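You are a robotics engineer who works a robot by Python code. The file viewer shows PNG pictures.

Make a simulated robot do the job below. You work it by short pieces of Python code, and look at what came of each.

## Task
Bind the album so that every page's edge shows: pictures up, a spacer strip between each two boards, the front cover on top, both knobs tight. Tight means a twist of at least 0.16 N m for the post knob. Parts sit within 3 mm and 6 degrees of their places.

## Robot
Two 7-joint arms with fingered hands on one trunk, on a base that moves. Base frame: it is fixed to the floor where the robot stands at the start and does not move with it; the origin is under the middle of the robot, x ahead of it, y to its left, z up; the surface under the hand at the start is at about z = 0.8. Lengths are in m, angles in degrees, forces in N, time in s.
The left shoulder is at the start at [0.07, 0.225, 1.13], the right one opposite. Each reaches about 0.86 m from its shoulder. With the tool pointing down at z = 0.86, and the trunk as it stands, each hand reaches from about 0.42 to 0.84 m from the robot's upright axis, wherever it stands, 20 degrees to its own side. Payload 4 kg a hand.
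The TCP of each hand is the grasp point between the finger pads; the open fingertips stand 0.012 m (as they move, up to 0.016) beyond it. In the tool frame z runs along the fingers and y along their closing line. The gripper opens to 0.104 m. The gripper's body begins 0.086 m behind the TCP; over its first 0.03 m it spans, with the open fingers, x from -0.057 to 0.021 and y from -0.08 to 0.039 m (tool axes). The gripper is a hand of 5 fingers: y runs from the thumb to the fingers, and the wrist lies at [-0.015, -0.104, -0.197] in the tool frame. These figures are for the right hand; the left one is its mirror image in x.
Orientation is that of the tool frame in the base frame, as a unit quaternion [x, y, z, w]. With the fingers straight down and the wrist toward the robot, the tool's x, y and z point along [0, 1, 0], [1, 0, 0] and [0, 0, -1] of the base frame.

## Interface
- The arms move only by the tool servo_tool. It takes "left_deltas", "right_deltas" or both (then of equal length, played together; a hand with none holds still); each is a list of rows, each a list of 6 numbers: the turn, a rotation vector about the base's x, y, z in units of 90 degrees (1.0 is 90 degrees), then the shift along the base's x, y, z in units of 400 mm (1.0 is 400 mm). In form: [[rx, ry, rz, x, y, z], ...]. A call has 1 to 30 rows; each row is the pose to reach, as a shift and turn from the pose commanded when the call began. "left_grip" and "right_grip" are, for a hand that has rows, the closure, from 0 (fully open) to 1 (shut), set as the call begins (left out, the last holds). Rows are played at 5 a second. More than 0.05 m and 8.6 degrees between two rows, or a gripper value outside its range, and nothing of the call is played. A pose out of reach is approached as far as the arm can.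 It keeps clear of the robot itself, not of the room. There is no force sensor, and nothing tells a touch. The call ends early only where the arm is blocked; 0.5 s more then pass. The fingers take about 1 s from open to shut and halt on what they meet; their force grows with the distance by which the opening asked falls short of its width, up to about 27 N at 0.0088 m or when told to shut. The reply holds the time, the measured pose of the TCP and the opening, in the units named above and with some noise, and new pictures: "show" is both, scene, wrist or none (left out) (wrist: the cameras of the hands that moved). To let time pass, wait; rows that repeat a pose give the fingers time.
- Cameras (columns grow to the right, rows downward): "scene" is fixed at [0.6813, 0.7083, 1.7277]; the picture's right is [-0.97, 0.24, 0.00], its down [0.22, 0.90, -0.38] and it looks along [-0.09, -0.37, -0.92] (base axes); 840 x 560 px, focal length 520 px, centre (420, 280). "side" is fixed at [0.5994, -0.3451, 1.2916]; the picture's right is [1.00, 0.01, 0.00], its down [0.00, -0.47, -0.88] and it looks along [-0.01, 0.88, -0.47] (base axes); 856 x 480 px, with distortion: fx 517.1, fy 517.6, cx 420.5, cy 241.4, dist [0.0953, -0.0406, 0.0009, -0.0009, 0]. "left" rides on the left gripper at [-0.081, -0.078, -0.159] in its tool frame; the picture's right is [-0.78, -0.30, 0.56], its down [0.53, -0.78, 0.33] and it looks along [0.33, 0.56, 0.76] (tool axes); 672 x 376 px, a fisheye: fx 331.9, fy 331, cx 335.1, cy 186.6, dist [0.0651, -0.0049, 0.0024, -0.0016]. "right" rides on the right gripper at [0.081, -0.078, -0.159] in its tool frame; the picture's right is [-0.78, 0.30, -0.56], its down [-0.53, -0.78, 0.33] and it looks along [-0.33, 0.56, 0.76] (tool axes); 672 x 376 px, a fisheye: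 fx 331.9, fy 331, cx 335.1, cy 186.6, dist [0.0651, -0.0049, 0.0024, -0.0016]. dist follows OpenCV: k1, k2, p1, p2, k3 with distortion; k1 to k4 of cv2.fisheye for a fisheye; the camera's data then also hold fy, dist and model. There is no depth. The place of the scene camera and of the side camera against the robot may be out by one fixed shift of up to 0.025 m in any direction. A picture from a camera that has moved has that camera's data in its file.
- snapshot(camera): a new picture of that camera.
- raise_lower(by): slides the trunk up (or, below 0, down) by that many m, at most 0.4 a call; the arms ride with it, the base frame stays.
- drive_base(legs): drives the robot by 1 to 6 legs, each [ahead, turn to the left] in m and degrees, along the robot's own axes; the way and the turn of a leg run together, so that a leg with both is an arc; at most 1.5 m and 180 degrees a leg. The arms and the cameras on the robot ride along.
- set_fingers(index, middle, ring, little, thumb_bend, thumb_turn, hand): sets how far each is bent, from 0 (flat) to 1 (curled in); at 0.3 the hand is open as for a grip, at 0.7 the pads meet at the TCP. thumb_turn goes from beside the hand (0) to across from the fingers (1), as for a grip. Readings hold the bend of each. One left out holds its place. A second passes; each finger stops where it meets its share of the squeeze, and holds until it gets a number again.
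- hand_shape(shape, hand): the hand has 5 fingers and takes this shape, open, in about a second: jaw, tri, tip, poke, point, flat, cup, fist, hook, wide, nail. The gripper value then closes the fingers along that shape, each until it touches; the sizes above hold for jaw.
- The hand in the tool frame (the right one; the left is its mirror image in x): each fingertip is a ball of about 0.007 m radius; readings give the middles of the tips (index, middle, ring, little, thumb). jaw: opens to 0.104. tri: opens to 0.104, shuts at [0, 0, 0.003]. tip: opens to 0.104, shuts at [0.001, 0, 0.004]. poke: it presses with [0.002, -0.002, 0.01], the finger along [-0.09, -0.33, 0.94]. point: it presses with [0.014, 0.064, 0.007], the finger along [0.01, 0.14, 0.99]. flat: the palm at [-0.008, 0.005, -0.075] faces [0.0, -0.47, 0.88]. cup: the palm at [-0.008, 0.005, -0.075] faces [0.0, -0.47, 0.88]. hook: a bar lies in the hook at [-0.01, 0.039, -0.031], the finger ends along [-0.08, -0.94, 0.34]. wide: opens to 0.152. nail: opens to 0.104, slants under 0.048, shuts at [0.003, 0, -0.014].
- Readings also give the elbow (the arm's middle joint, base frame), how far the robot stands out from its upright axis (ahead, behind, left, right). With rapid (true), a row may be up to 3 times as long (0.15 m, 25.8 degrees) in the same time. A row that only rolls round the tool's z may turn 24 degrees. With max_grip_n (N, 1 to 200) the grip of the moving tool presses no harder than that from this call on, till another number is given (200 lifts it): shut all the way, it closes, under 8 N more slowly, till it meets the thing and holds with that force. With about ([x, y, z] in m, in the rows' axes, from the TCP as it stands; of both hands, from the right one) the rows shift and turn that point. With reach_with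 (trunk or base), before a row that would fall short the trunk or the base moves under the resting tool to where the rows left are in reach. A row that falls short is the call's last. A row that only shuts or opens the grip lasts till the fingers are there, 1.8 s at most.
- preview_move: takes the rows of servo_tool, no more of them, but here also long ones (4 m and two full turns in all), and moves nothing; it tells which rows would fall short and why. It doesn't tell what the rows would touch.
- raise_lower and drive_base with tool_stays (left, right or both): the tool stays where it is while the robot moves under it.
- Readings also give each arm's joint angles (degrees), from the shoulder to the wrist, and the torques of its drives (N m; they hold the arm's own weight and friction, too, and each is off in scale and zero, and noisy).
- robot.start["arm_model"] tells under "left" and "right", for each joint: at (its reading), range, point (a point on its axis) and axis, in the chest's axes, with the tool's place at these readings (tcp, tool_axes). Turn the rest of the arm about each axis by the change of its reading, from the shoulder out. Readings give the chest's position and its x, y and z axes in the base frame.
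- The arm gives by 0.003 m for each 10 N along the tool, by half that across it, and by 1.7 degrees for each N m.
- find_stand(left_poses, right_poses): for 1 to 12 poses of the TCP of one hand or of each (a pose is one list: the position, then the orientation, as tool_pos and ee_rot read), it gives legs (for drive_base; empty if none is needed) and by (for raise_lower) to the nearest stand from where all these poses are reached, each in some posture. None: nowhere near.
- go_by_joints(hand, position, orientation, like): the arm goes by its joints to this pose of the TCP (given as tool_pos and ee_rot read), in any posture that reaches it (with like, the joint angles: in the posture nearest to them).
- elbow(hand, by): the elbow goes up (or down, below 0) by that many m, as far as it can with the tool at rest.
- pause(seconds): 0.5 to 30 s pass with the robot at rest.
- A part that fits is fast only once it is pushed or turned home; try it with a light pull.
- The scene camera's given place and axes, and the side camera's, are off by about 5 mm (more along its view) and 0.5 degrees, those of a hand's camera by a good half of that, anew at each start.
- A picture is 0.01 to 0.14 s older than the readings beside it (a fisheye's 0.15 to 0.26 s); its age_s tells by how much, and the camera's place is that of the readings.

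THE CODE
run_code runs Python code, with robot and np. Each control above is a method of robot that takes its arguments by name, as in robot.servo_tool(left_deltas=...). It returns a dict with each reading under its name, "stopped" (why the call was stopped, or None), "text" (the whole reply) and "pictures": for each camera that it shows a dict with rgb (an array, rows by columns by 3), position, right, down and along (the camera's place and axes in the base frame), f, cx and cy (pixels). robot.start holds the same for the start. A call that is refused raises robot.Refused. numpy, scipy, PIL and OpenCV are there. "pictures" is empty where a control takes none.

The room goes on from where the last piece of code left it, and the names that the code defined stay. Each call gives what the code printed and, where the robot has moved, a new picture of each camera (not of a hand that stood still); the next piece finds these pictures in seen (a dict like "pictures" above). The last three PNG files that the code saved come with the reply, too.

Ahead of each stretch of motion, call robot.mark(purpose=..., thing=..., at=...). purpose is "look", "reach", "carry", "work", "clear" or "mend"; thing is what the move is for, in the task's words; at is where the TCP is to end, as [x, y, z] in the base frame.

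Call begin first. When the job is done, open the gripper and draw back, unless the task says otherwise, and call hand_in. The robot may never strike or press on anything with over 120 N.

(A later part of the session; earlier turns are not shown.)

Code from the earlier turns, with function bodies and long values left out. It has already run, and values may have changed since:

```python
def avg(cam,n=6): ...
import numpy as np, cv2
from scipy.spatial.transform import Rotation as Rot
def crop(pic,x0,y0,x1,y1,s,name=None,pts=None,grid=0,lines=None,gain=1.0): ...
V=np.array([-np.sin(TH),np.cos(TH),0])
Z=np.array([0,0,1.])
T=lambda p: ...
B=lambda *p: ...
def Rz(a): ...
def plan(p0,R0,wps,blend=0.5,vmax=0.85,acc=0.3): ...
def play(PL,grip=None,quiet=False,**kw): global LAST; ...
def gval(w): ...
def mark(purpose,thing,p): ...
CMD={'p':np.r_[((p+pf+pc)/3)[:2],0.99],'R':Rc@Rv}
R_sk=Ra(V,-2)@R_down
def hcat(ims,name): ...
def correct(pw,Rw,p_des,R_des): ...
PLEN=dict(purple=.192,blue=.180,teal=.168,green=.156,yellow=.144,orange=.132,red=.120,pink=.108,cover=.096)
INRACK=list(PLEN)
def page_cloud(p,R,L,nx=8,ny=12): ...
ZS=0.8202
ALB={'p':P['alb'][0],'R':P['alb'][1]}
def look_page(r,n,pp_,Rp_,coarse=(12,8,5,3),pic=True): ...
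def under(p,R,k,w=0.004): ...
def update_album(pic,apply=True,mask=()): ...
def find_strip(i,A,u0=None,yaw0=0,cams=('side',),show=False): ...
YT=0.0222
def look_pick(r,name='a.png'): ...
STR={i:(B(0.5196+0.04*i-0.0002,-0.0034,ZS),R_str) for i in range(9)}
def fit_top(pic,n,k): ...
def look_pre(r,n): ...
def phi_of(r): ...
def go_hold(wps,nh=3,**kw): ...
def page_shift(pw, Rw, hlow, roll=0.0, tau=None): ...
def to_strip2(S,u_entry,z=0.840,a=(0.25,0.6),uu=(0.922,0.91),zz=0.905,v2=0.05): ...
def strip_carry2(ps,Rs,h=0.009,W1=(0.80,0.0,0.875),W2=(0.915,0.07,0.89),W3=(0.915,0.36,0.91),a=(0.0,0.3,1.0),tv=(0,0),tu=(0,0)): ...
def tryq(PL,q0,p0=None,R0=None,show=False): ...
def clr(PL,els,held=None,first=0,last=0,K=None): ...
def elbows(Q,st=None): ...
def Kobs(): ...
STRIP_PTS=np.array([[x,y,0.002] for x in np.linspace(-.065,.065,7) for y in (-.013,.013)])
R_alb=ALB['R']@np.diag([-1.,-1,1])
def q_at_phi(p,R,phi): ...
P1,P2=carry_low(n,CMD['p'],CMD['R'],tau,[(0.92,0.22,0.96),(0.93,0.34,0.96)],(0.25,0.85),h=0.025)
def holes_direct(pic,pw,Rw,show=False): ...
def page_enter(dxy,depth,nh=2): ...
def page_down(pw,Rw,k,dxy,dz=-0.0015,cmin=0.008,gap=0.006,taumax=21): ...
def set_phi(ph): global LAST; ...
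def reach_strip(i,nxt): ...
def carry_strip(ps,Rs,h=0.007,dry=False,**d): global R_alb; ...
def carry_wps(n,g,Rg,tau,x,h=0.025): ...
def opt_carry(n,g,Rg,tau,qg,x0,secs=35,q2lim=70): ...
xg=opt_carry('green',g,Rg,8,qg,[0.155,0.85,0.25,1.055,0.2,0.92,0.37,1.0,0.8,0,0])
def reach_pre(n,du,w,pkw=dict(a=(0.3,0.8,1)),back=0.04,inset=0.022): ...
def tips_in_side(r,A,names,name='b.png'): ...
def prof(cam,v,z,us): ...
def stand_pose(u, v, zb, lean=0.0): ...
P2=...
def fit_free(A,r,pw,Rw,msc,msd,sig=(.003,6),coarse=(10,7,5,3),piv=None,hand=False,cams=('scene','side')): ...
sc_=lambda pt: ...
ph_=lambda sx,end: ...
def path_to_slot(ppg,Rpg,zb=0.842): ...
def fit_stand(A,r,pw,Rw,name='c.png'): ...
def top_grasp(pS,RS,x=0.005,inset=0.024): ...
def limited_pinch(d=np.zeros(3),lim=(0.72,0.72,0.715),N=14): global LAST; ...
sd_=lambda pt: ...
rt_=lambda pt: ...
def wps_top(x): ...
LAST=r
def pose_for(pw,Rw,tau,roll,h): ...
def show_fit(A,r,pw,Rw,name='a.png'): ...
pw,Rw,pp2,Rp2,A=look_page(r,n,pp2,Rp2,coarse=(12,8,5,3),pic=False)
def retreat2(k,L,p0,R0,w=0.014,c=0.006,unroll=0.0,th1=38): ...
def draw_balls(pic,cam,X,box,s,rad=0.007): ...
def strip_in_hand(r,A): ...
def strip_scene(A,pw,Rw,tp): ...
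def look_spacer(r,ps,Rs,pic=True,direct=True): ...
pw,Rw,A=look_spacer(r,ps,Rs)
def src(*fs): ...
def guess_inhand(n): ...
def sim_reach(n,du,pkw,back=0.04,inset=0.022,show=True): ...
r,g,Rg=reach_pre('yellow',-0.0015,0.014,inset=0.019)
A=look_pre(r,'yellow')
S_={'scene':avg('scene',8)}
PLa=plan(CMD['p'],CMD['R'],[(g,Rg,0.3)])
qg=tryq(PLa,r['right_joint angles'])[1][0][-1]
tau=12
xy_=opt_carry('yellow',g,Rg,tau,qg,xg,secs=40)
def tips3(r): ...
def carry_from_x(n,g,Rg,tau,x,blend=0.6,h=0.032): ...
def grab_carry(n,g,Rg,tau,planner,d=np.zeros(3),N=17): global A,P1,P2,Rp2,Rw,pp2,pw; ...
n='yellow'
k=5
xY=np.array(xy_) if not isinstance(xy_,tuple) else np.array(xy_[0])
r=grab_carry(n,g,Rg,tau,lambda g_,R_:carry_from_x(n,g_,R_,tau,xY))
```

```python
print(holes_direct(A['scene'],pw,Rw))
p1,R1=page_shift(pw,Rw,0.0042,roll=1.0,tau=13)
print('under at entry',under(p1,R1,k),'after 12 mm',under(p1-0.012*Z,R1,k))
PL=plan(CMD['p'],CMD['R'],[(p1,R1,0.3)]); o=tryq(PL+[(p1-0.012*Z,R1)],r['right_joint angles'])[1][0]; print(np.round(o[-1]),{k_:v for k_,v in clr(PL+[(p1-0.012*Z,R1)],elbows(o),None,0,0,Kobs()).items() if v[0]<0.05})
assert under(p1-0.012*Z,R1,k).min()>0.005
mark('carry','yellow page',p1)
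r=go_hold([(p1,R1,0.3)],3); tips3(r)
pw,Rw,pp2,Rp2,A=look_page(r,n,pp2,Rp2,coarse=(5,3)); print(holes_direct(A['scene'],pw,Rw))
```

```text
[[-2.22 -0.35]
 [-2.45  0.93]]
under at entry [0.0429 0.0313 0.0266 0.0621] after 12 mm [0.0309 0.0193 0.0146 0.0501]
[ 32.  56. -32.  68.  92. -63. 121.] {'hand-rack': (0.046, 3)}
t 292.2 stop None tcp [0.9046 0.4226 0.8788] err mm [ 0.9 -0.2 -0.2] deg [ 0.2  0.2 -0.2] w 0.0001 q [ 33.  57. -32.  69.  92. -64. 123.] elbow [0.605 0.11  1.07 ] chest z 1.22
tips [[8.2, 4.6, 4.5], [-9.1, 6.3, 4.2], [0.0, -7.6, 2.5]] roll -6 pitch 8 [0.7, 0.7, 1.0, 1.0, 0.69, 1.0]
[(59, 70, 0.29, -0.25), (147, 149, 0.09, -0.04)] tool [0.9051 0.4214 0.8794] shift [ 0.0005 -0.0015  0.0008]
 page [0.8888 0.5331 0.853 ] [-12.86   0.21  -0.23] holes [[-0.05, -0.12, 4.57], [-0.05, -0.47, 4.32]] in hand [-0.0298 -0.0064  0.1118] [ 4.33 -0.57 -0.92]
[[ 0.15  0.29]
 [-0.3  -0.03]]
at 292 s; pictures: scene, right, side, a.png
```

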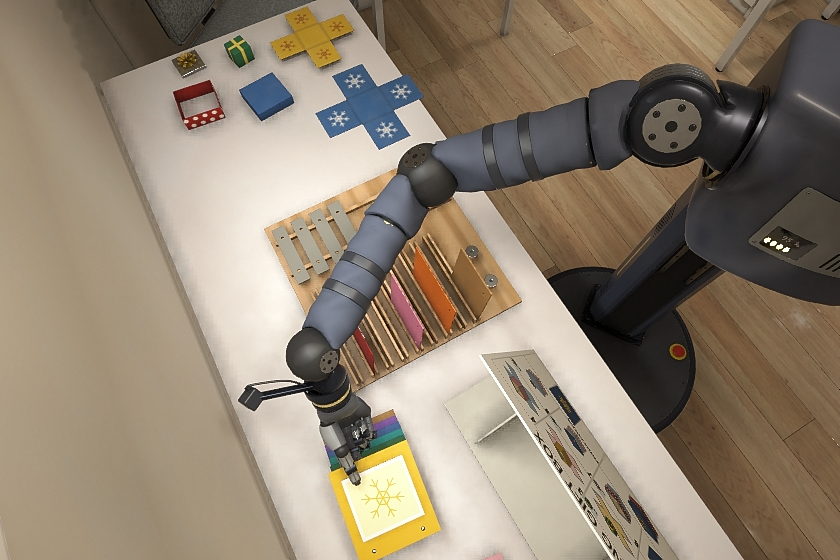

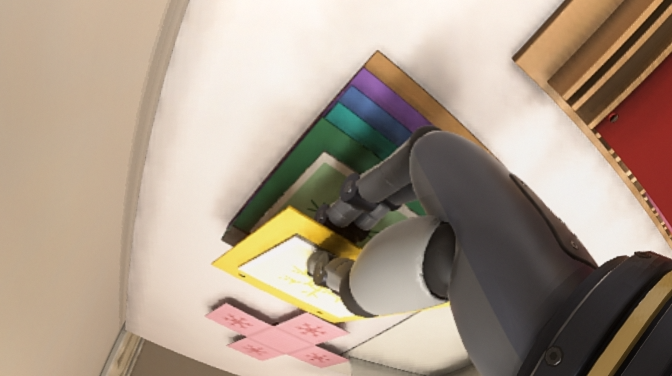

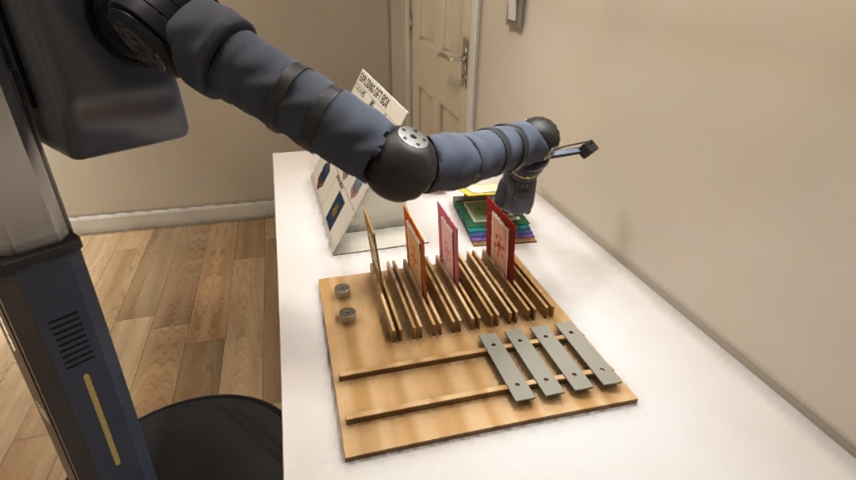

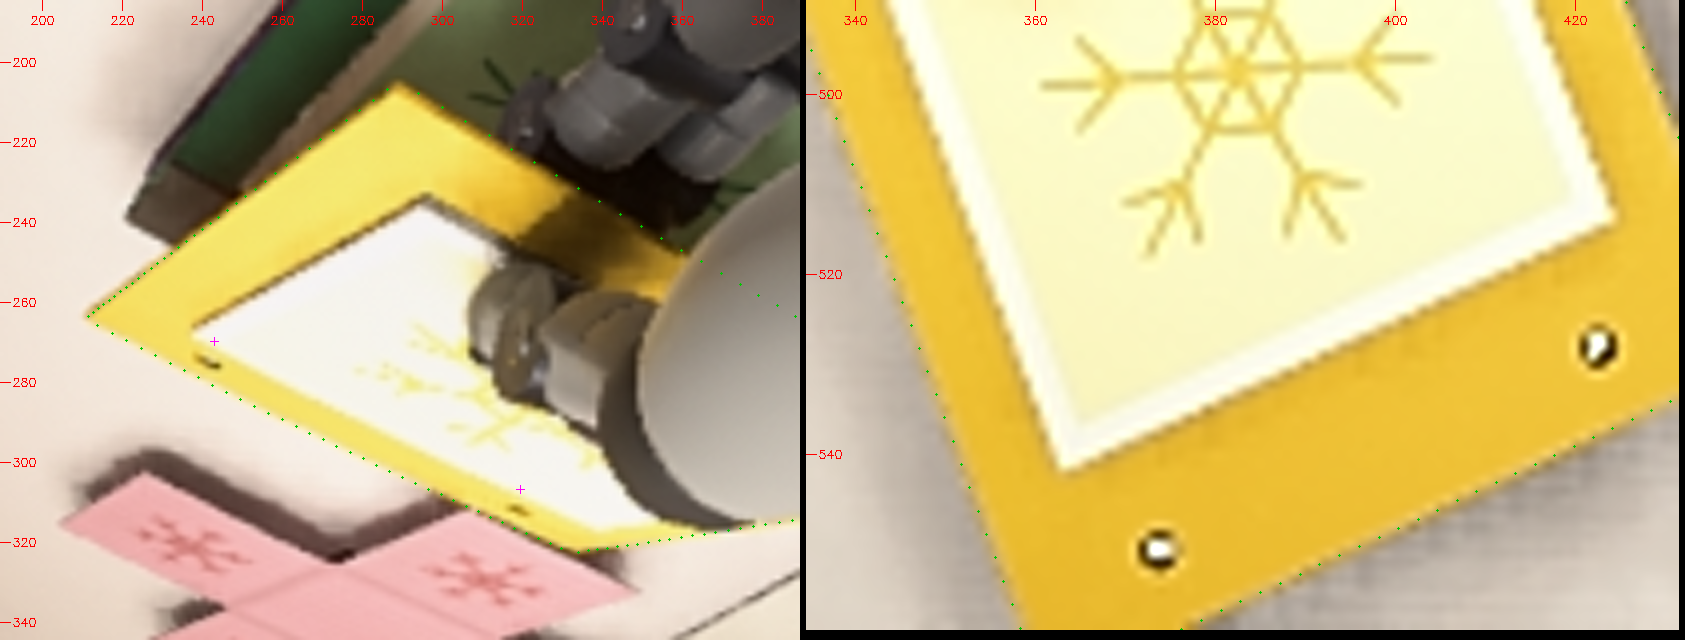

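```python
r=page_enter((0.05,-0.1),0.013); tips3(r)
pw,Rw,pp2,Rp2,A=look_page(r,n,pp2,Rp2,coarse=(5,3)); print(holes_direct(A['scene'],pw,Rw))
```

```text
t 294.3 stop None tcp [0.9041 0.4223 0.8647] err mm [ 0.3 -0.3 -1.3] deg [ 0.2  0.2 -0. ] w 0.0001 q [ 32.  56. -32.  68.  92. -63. 122.] elbow [0.604 0.116 1.066] chest z 1.22
tips [[8.2, 4.6, 4.5], [-9.1, 6.3, 4.2], [0.0, -7.6, 2.5]] roll -6 pitch 8 [0.7, 0.7, 1.0, 1.0, 0.69, 1.0]
[(62, 71, 0.24, -0.02), (150, 151, 0.14, 0.13)] tool [0.9054 0.4208 0.864 ] shift [ 0.0012 -0.0016 -0.0006]
 page [0.8891 0.5325 0.837 ] [-13.08   0.05  -0.28] holes [[0.38, -0.6, -11.52], [0.38, -1.01, -11.54]] in hand [-0.0295 -0.0061  0.1121] [ 4.17 -0.32 -1.03]
[[0.1  0.39]
 [0.44 0.13]]
at 294 s; pictures: scene, right, side, a.png
```

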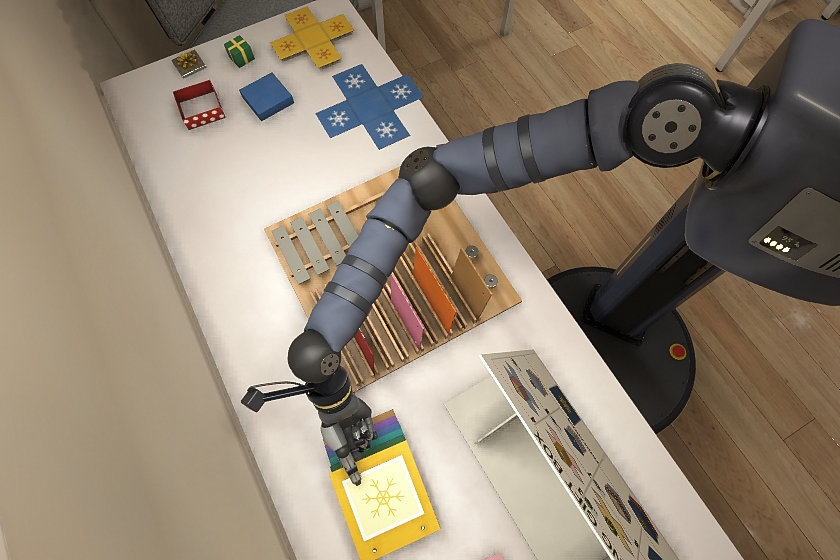

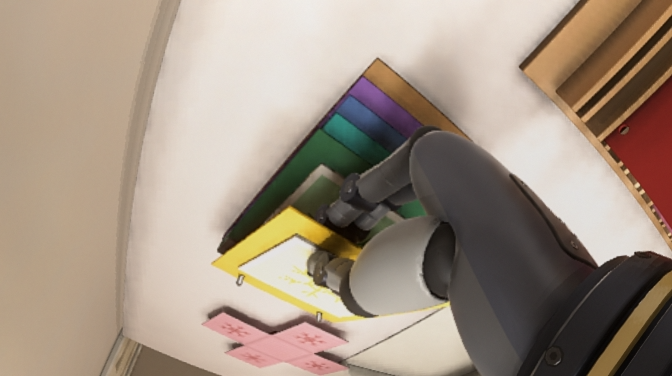

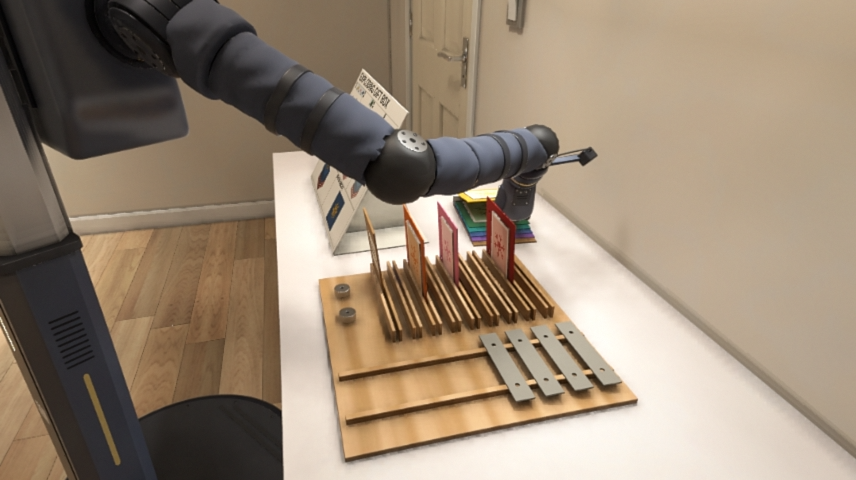

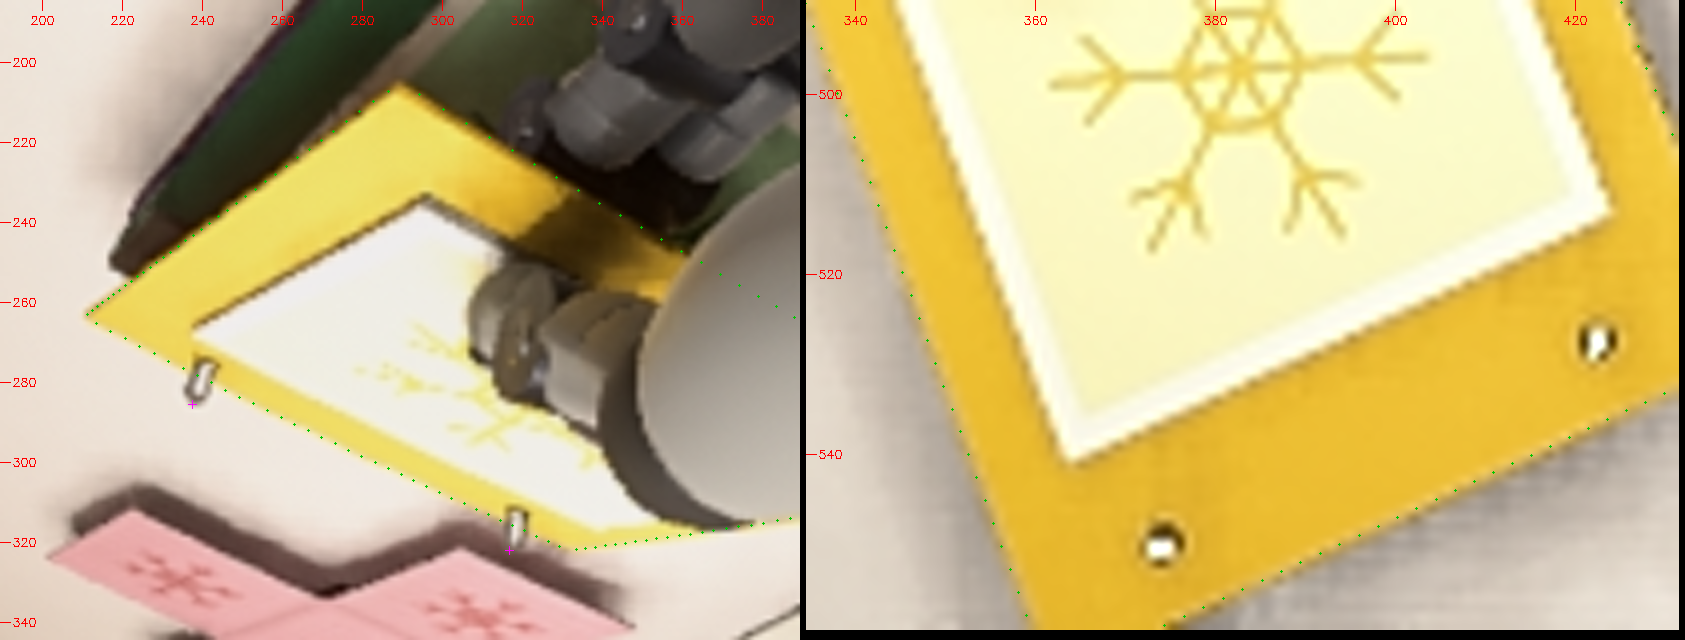

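```python
wp=page_down(pw,Rw,k,(-0.2,0),dz=0.0)
wr=retreat2(k,PLEN[n],wp[-1][0],wp[-1][1])
P1=plan(CMD['p'],CMD['R'],wp,blend=0.05); P2=plan(*wp[-1][:2],wr,blend=0.08)
rs_=tryq(P1+P2,r['right_joint angles']); o=rs_[1][0]; c=clr(P1+P2,elbows(o),None,0,0,Kobs())
print(len(P1),len(P2),np.round(o[-1]),'minq6',round(o[:,5].min()),'maxq2',round(o[:,1].max()),{k_:v for k_,v in c.items() if v[0]<0.05}, [np.round(T(w[0]),3).tolist() for w in wr])
assert min(v[0] for v in c.values())>0.012
mark('carry','yellow page',wp[-1][0]); r=play(P1)
mark('clear','yellow page',wr[-1][0]); r=play([(CMD['p'],CMD['R'])]*2+P2,grip=gval(0.015))
S_={'scene':avg('scene',8),'side':avg('side',6)}
hcat([crop(S_['scene'],300,400,460,560,5),crop(S_['side'],440,170,550,250,8)],'a.png'); print(phi_of(r))
```

```text
tau 14.0 clear 0.0082
6 rows, joint margin 49 {'hand-table': (0.017, 5), 'arm-orange': (0.032, 5)}
2 8 [ 48.  58. -44.  73.  72. -87. 139.] minq6 -87 maxq2 58 {'hand-rack': (0.045, 0)} [[0.903, 0.421, 0.857], [0.903, 0.417, 0.856], [0.902, 0.412, 0.853], [0.902, 0.406, 0.852], [0.901, 0.4, 0.846], [0.9, 0.393, 0.846], [0.899, 0.385, 0.896]]
t 295.7 stop None tcp [0.9031 0.4245 0.8583] err mm [-0.5  1.4 -1.7] deg [-0.1  0.1 -0. ] w 0.0001 q [ 32.  56. -32.  68.  91. -63. 122.] elbow [0.603 0.116 1.066] chest z 1.22
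t 299.1 stop None tcp [0.9006 0.3863 0.8976] err mm [1.2 1.7 1.4] deg [ 0.   0.  -0.2] w 0.0157 q [ 49.  58. -45.  73.  73. -87. 139.] elbow [0.634 0.132 1.111] chest z 1.2198
72.0
at 299 s; pictures: scene, right, side, a.png
```

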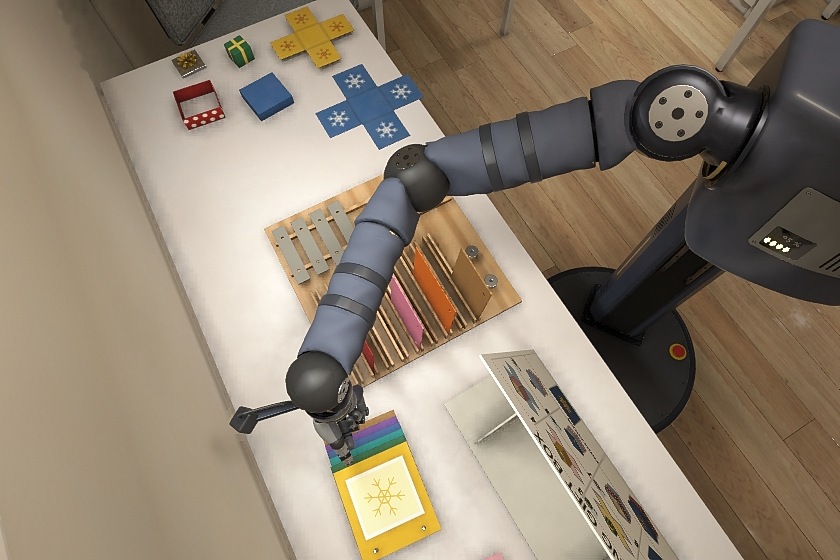

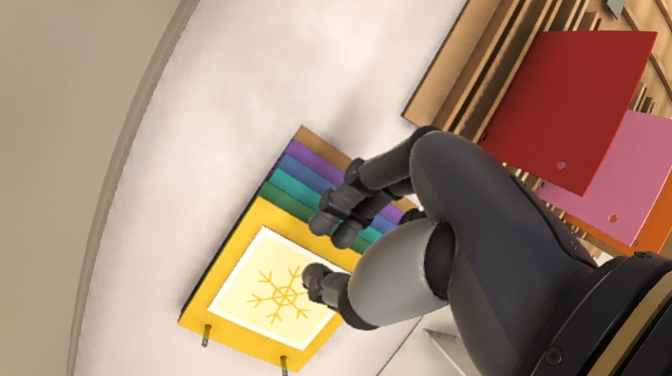

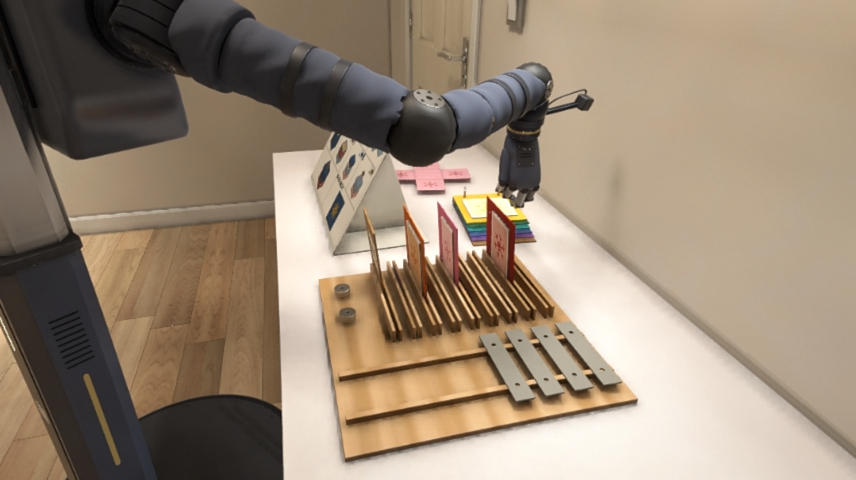

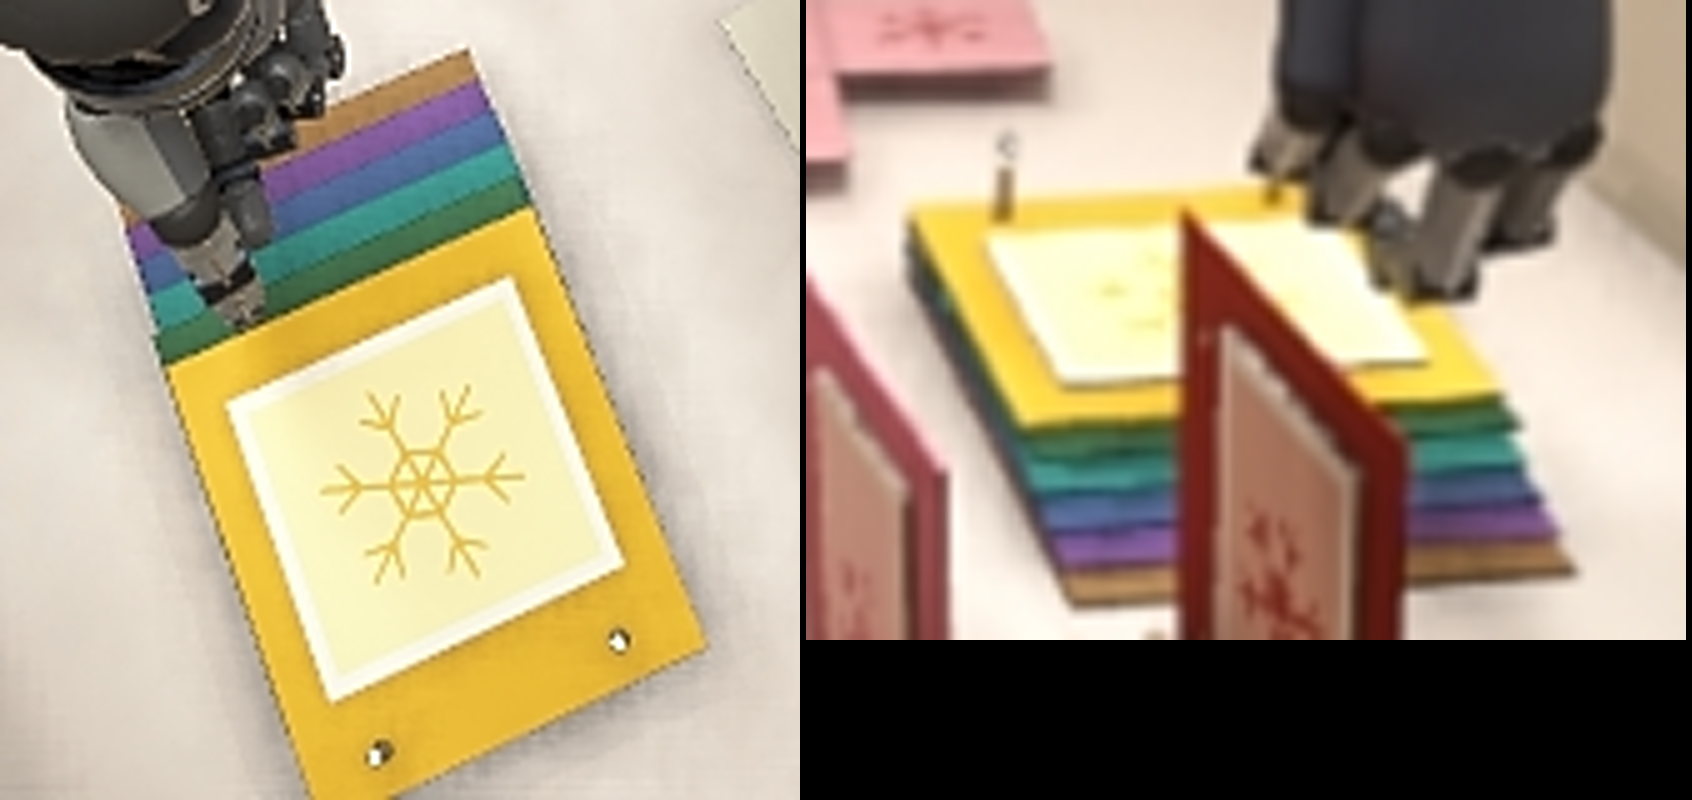

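```python
R_sk=Rot.from_rotvec(np.radians(1.6)*V).as_matrix()@R_sk; print(np.round(T(R_sk.T),4))
def stair(S,u_n,off,h1,u_entry,hf=-0.0012):
    v=T(S[0])[1]; Rk=CMD['R']; P_=lambda uc,h: B(uc-YT,v,ZS+0.0040+h)-off
    edge=T(S[0])[0]+0.013; uf=min(edge+0.008,u_n-0.014); up_=uf-0.0075+np.sqrt(0.007**2-h1**2)
    wp=[(P_(u_entry,h1+0.004),Rk,0.2),(P_(u_entry,h1),Rk,0.05),(P_(up_,h1),Rk,0.07),(P_(uf,h1-0.002),Rk,0.05),(P_(uf,hf),Rk,0.05)]
    return plan(CMD['p'],CMD['R'],wp,blend=0.008)
def pinch_strip(i,S,u_entry,off):
    u_n=T(STR[i+1][0])[0]-0.013 if i<8 else 9
    r=play(stair(S,u_n,off,0.003,u_entry))
    r=play([(CMD['p'],CMD['R'])]*3,grip=1.0,max_grip_n=6); print(r['right_fingertips'])
    A=look_pick(r); ps,Rs=strip_in_hand(r,A); return r,ps,Rs
for i in range(5,9): STR[i]=find_strip(i,{'side':S_['side']})
def sim_strip(i,phs):
    S=STR[i]; u_entry=T(S[0])[0]+0.0195
    wp=to_strip2(S,u_entry-0.001,z=0.832,uu=(0.915,0.90)); wp[-1]=(wp[-1][0],wp[-1][1],0.25); PL=plan(CMD['p'],CMD['R'],wp,blend=0.6)
    for ph in phs:
        q0=LAST['right_joint angles'] if ph is None else q_at_phi(CMD['p'],CMD['R'],ph)
        rs_=tryq(PL,q0); o=rs_[1][0]; c=clr(PL,elbows(o),None,0,5,Kobs())
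        print(ph,np.round(q0),np.round(o[-1]),'maxq2',[round(x[0][:,1].max()) for x in rs_],'minq6',round(o[:,5].min()),{k_:v for k_,v in c.items() if v[0]<0.04})
sim_strip(5,(None,50,45,40))
```

```text
[[ 0.     1.     0.   ]
 [ 1.    -0.     0.007]
 [ 0.007  0.    -1.   ]]
strip 5 [ 0.7196 -0.0035  0.8202] 0.01 [(122, 126, 0.11, 0.15)]
strip 6 [ 0.7593 -0.0035  0.8202] -0.13 [(122, 126, 0.12, 0.15)]
strip 7 [ 0.7993 -0.0035  0.8202] -0.21 [(124, 125, 0.1, 0.2)]
strip 8 [ 0.8396 -0.0034  0.8202] -0.21 [(121, 128, 0.15, 0.33)]
None [ 49.  58. -45.  73.  73. -87. 139.] [  74.  121. -122.  103.   37.  -11.   62.] maxq2 [120, 121, 120] minq6 -86 {}
50 [ 38.  47. -19.  74.  56. -98. 134.] [-56.  35.  56. 104.  58. -48.   4.] maxq2 [83, 83, 82] minq6 -98 {}
45 [  37.   45.  -14.   74.   51. -101.  132.] [-53.  34.  57. 104.  57. -50.   2.] maxq2 [76, 76, 75] minq6 -101 {}
40 [  36.   42.  -10.   74.   47. -103.  130.] [-51.  32.  57. 104.  56. -53.  -0.] maxq2 [71, 71, 70] minq6 -103 {}
at 299 s; pictures: none, as the robot has not moved
```

```python
mark('reach','spacer strip',STR[5][0])
set_phi(36)
r,S,u_entry,off=reach_strip(5,[6,7])
S_={'scene':avg('scene',8),'side':avg('side',6)}
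update_album(S_['scene']); ALB['p']+=0.00015*V
TOP=fit_top(S_['scene'],'yellow',5)
```

```text
1 rows, joint margin 10 {}
t 300.5 stop None tcp [0.8994 0.3865 0.8954] err mm [-0.   1.9 -0.8] deg [0.3 0.1 0. ] w 0.0157 q [  36.   39.   -5.   73.   42. -105.  127.] elbow [0.606 0.197 1.021] chest z 1.2195
by -0.087 phi 33.0
[[-47, 31, 58, 103, 56, -55, -3], [-47, 31, 58, 103, 56, -55, -3], [-44, 29, 60, 103, 55, -58, -5]] maxq2 67 {} end [[0.774, 0.0, 0.884], [0.742, -0.004, 0.866], [0.726, -0.004, 0.849], [0.719, -0.004, 0.838], [0.716, -0.003, 0.832]]
t 305.2 stop None tcp [ 0.7163 -0.003   0.8323] err mm [0.4 0.5 0.3] deg [-0.   0.2  0. ] w 0.0306 q [-47.  30.  59. 103.  55. -56.  -3.] elbow [0.303 0.01  1.023] chest z 1.2197
[(57, 58, 0.14, 0.06), (51, 51, 0.17, 0.08), (57, 57, 0.09, 0.14)] tool [ 0.7156 -0.0018  0.8322] reading [ 0.7164 -0.0029  0.8319] off [-0.2  1.7  0.2] [-0.02  0.23  0.03]
blobs [0.8882 0.5342 0.8476] -6.07 gap 0.0802 | with edge [0.8881 0.534  0.8028] -6.13 [(46, 46, 0.09, 0.14)]
top page [-0.1493 -0.3095  0.0001] [0.   0.   0.13] [(225, 229, 0.16, 0.03)]
at 305 s; pictures: scene, right, side, a.png
```

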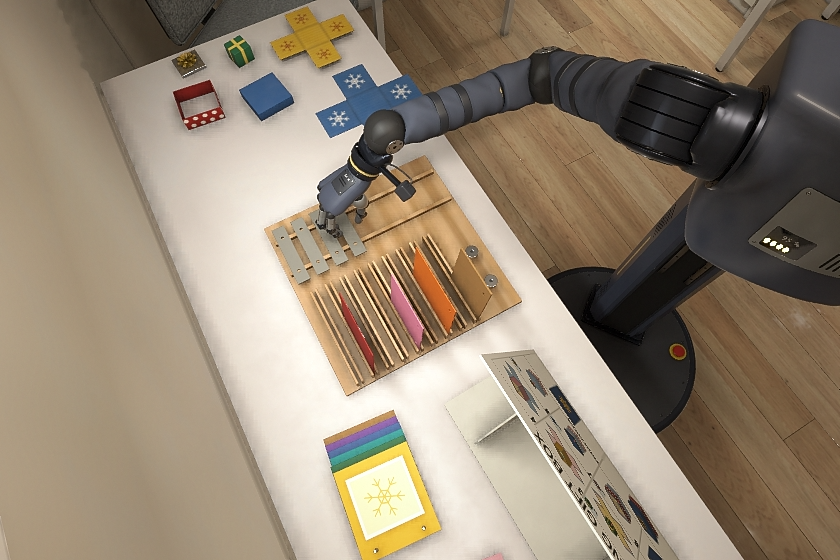

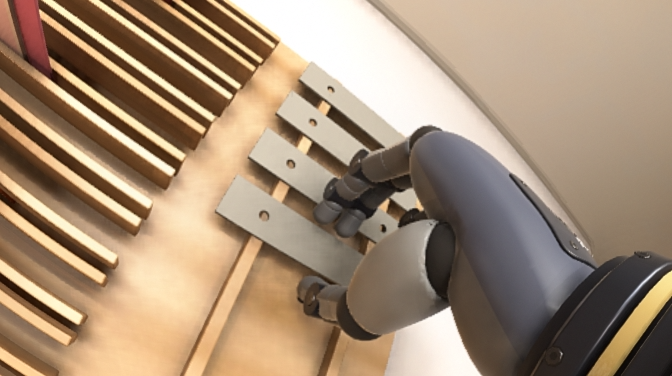

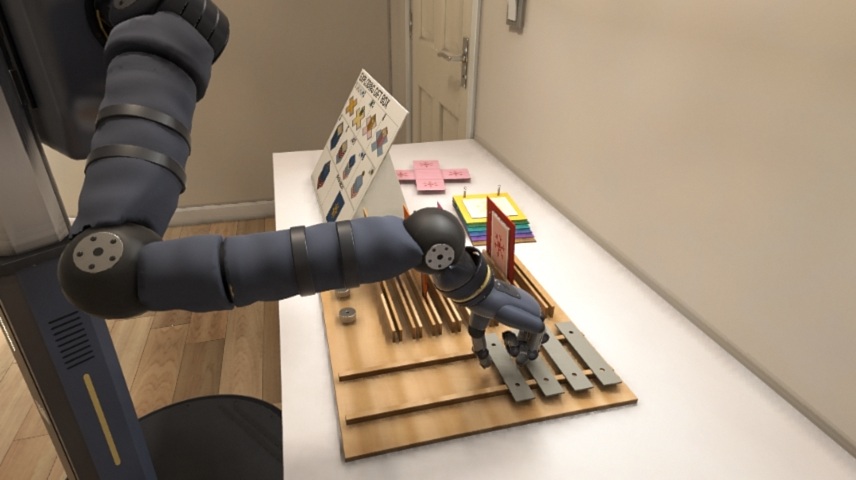

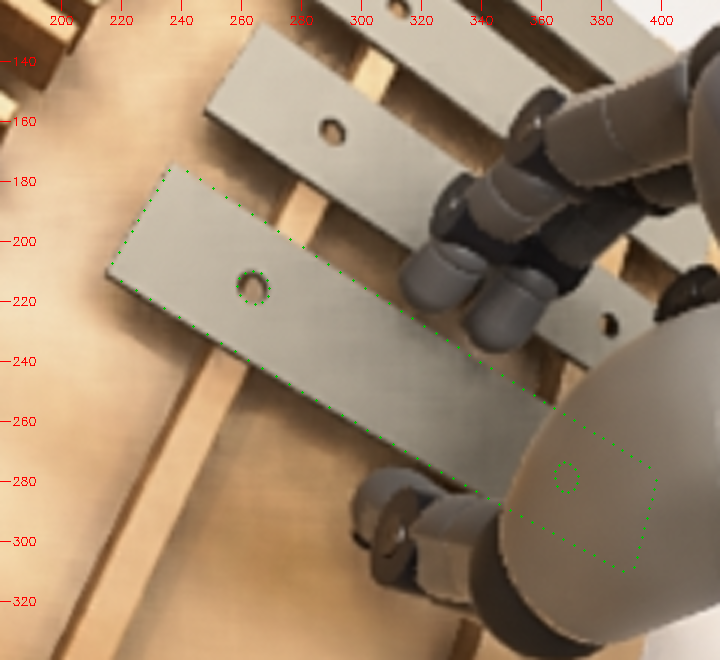

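```python
r,ps,Rs=pinch_strip(5,S,u_entry,off)
PL=carry_strip(ps,Rs,dry=True)
```

```text
t 307.0 stop None tcp [ 0.7104 -0.0045  0.8229] err mm [0.1 0.7 0.1] deg [-0.   0.2  0. ] w 0.0306 q [-47.  29.  58. 103.  55. -55.  -4.] elbow [0.295 0.009 1.022] chest z 1.2197
t 308.3 stop None tcp [ 0.7103 -0.0044  0.8227] err mm [-0.   0.7 -0.1] deg [-0.   0.2  0. ] w 0.0215 q [-47.  29.  58. 103.  55. -55.  -4.] elbow [0.295 0.009 1.022] chest z 1.2197
[[0.0089, 0.0169, 0.0044], [-0.0085, 0.0181, 0.0041], [-0.0245, -0.0073, -0.0608], [-0.0353, -0.0071, -0.0674], [0.0001, -0.0193, 0.0027]]
[ 0.71   -0.0047  0.8222]
in hand [ 0.0008 -0.0003  0.0028] [ 0.39 -0.05 -0.51] [(57, 58, 0.09, 0.01)]
23 [[48, 33, -28, 56, 71, -70, -51], [48, 33, -28, 56, 70, -70, -51], [47, 32, -25, 56, 68, -71, -51]] maxq2 69 {'hand-strips': (0.039, 3), 'held-rack': (0.044, 13), 'held-strips': (0.049, 3)}
at 308 s; pictures: scene, right, side, a.png
```

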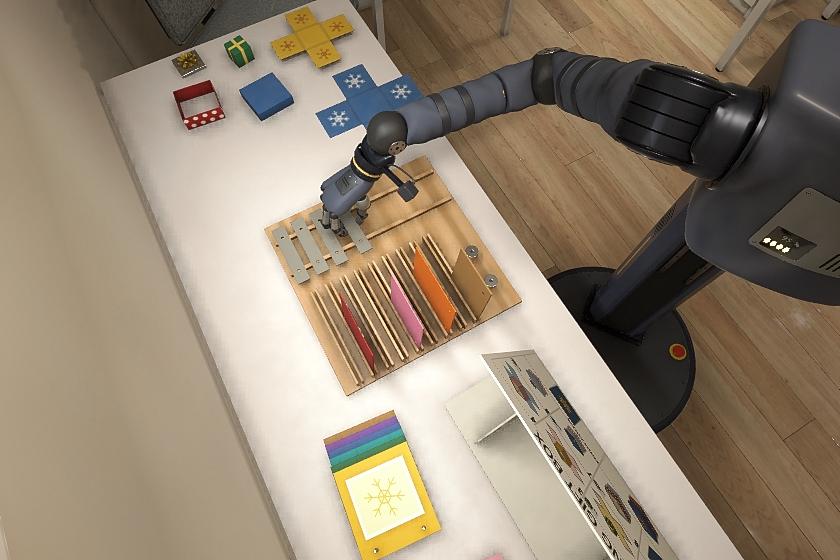

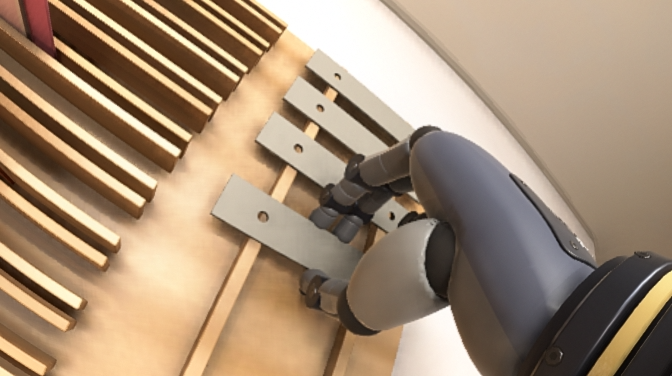

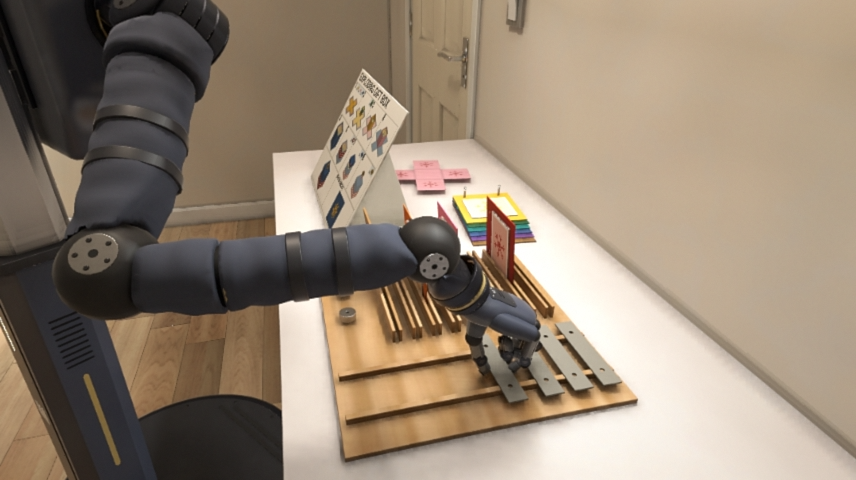

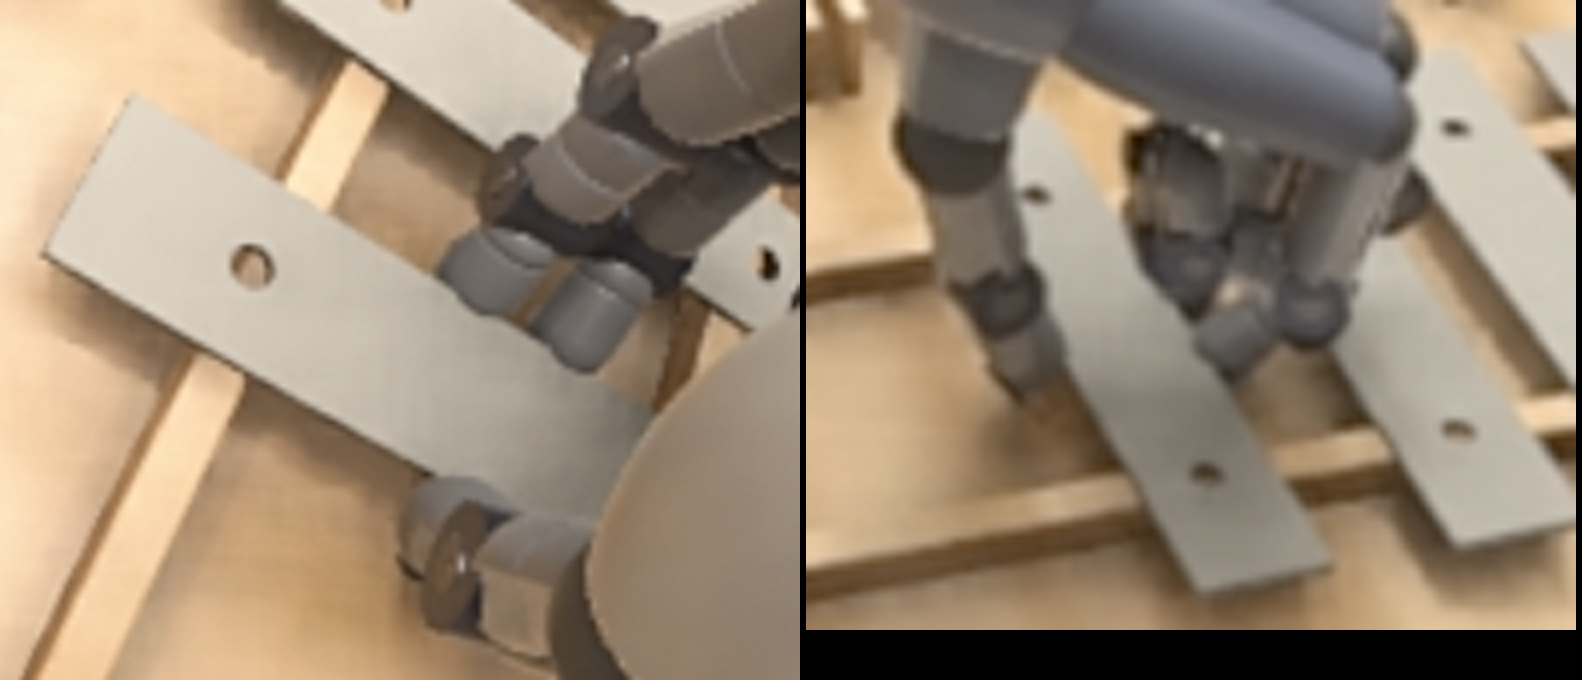

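```python
def carry_strip(ps,Rs,h=0.0055,dry=False,**d):
    global R_alb
    R_alb=ALB['R']@np.diag([-1.,-1,1]); u=T(CMD['p'])[0]
    kw={**dict(tu=(0,0),tv=(0,0),a=(0.03,0.45,1.0),W1=(max(0.80,u+0.03),-0.005,0.885),W2=(0.905,0.05,0.90),W3=(0.912,0.36,0.915)),**d}
    wp=strip_carry2(ps,Rs,h=h,**kw); PL=plan(CMD['p'],CMD['R'],wp,blend=0.45); rs_=tryq(PL,LAST['right_joint angles']); o=rs_[1][0]; c=clr(PL,elbows(o),STRIP_PTS,3,4,Kobs())
    print(len(PL),[np.round(x[0][-1]).astype(int).tolist() for x in rs_],'maxq2',round(o[:,1].max()),{k_:v for k_,v in c.items() if v[0]<0.05},[np.round(T(p),3).tolist() for p,R in PL[-4:]])
    if dry: return PL
    assert all(x[0][:,1].max()<84 for x in rs_) and min(v[0] for v in c.values())>0.014
    mark('carry','spacer strip',wp[-1][0]); return play(PL+[PL[-1]]*4)
r=carry_strip(ps,Rs); print(r['right_fingertips'])
pw,Rw,A=look_spacer(r,ps,Rs)
```

```text
23 [[48, 33, -28, 56, 71, -69, -51], [48, 33, -28, 56, 70, -70, -51], [47, 32, -25, 56, 68, -71, -52]] maxq2 69 {'hand-strips': (0.039, 3), 'held-rack': (0.044, 13), 'held-strips': (0.049, 3)} [[0.892, 0.502, 0.885], [0.89, 0.522, 0.874], [0.889, 0.532, 0.862], [0.888, 0.535, 0.856]]
t 313.9 stop None tcp [0.8901 0.5371 0.8569] err mm [1.7 1.9 1. ] deg [ 0.3 -0.1 -0.1] w 0.0209 q [ 48.  32. -27.  55.  70. -70. -52.] elbow [0.632 0.258 1.041] chest z 1.2193
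[[0.0089, 0.0169, 0.0044], [-0.0087, 0.0176, 0.0044], [-0.0254, -0.0036, -0.0651], [-0.0369, -0.0055, -0.0696], [0.0001, -0.0193, 0.0027]]
[(53, 58, 0.15, -0.13), (30, 30, 0.08, -0.01), (69, 71, 0.12, 0.14), (83, 84, 0.06, 0.27), -0.0005] tool-cmd [ 1.4  2.6 -2.2] reading-cmd [1.3 1.5 0.1] [ 0.3  -0.27 -0.01]
 strip [-0.71  0.25  0.42] holes [[-0.18, 1.57, 4.52], [-0.18, 2.16, 4.28]] in hand [ 0.0014 -0.0019  0.0007] [ 1.46  0.36 -0.94]
  scene only 0.69 [[-0.18, 1.56, 4.52], [-0.19, 2.52, 4.28]] [(30, 30, 0.07, 0.0)]
  scene only 0.64 [[0.03, 1.5, 4.52], [0.03, 2.39, 4.28]] [(50, 52, 0.11, 0.03)]
at 314 s; pictures: scene, right, side, a.png
```

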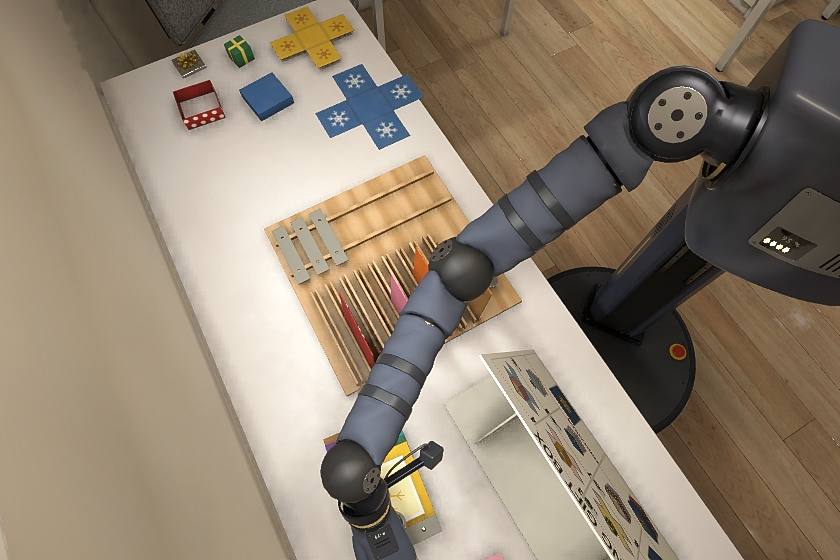

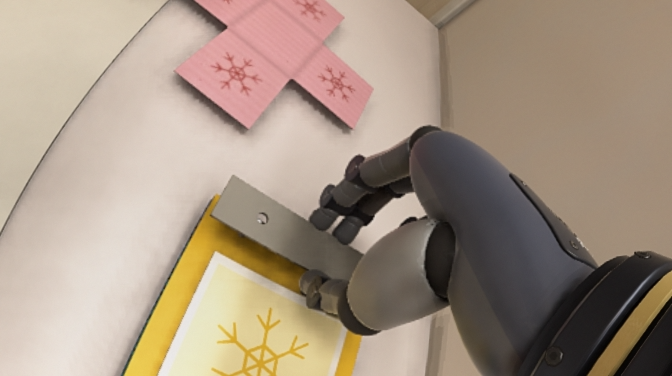

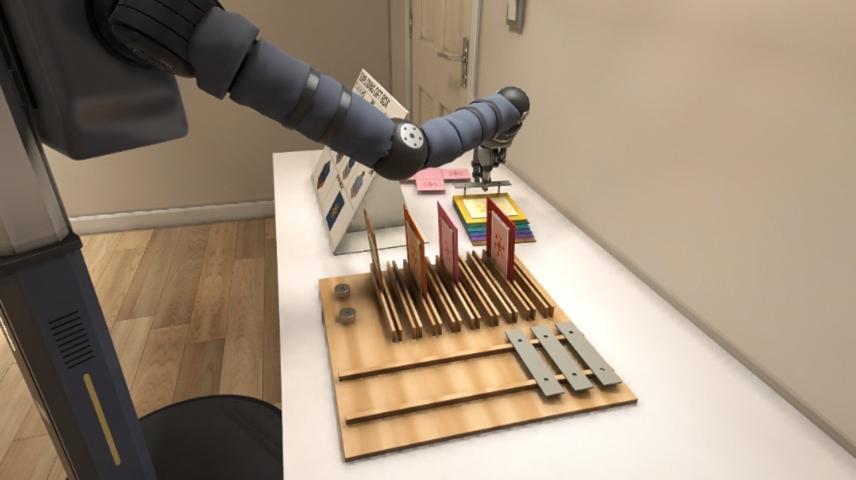

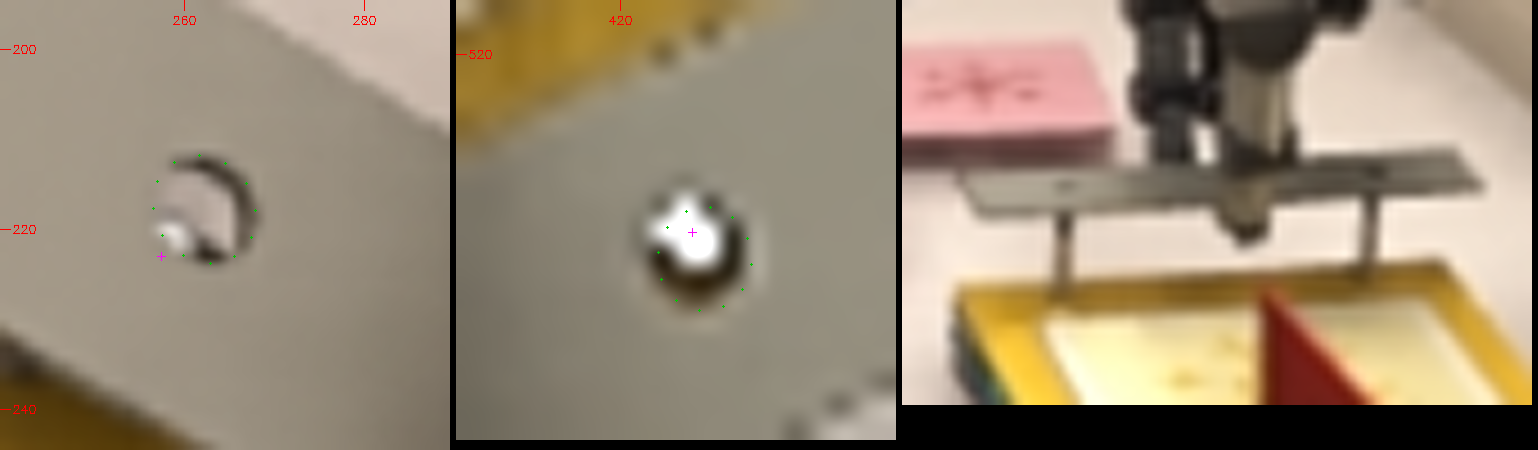

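```python
p1,R1=correct(pw,Rw,pw+ALB['R']@np.array([-0.0002,-0.0015,-0.0005]),Rz(-0.25)@Rw)
r=play([(p1,R1)]*3)
pw,Rw,A=look_spacer(r,ps,Rs)
```

```text
t 314.6 stop None tcp [0.8885 0.5337 0.8547] err mm [ 0.5  0.  -0.7] deg [ 0.3 -0.1  0.2] w 0.0209 q [ 47.  32. -26.  55.  70. -70. -52.] elbow [0.628 0.256 1.043] chest z 1.2193
[(50, 59, 0.12, 0.04), (29, 29, 0.08, 0.06), (70, 72, 0.2, 0.19), (85, 86, 0.06, 0.27), -0.0005] tool-cmd [ 1.7  1.5 -1.3] reading-cmd [ 0.8  0.5 -0.3] [ 0.33 -0.29  0.27]
 strip [-1.18  0.4   0.48] holes [[0.19, -0.89, 4.53], [0.18, -0.23, 4.13]] in hand [ 0.0012 -0.0017  0.0012] [ 1.97  0.47 -0.97]
  scene only 0.65 [[0.19, -0.93, 4.53], [0.18, -0.02, 4.13]] [(29, 29, 0.09, 0.06)]
  scene only 0.55 [[-0.07, -0.98, 4.53], [-0.07, -0.22, 4.13]] [(48, 51, 0.12, 0.06)]
at 315 s; pictures: scene, side, a.png
```

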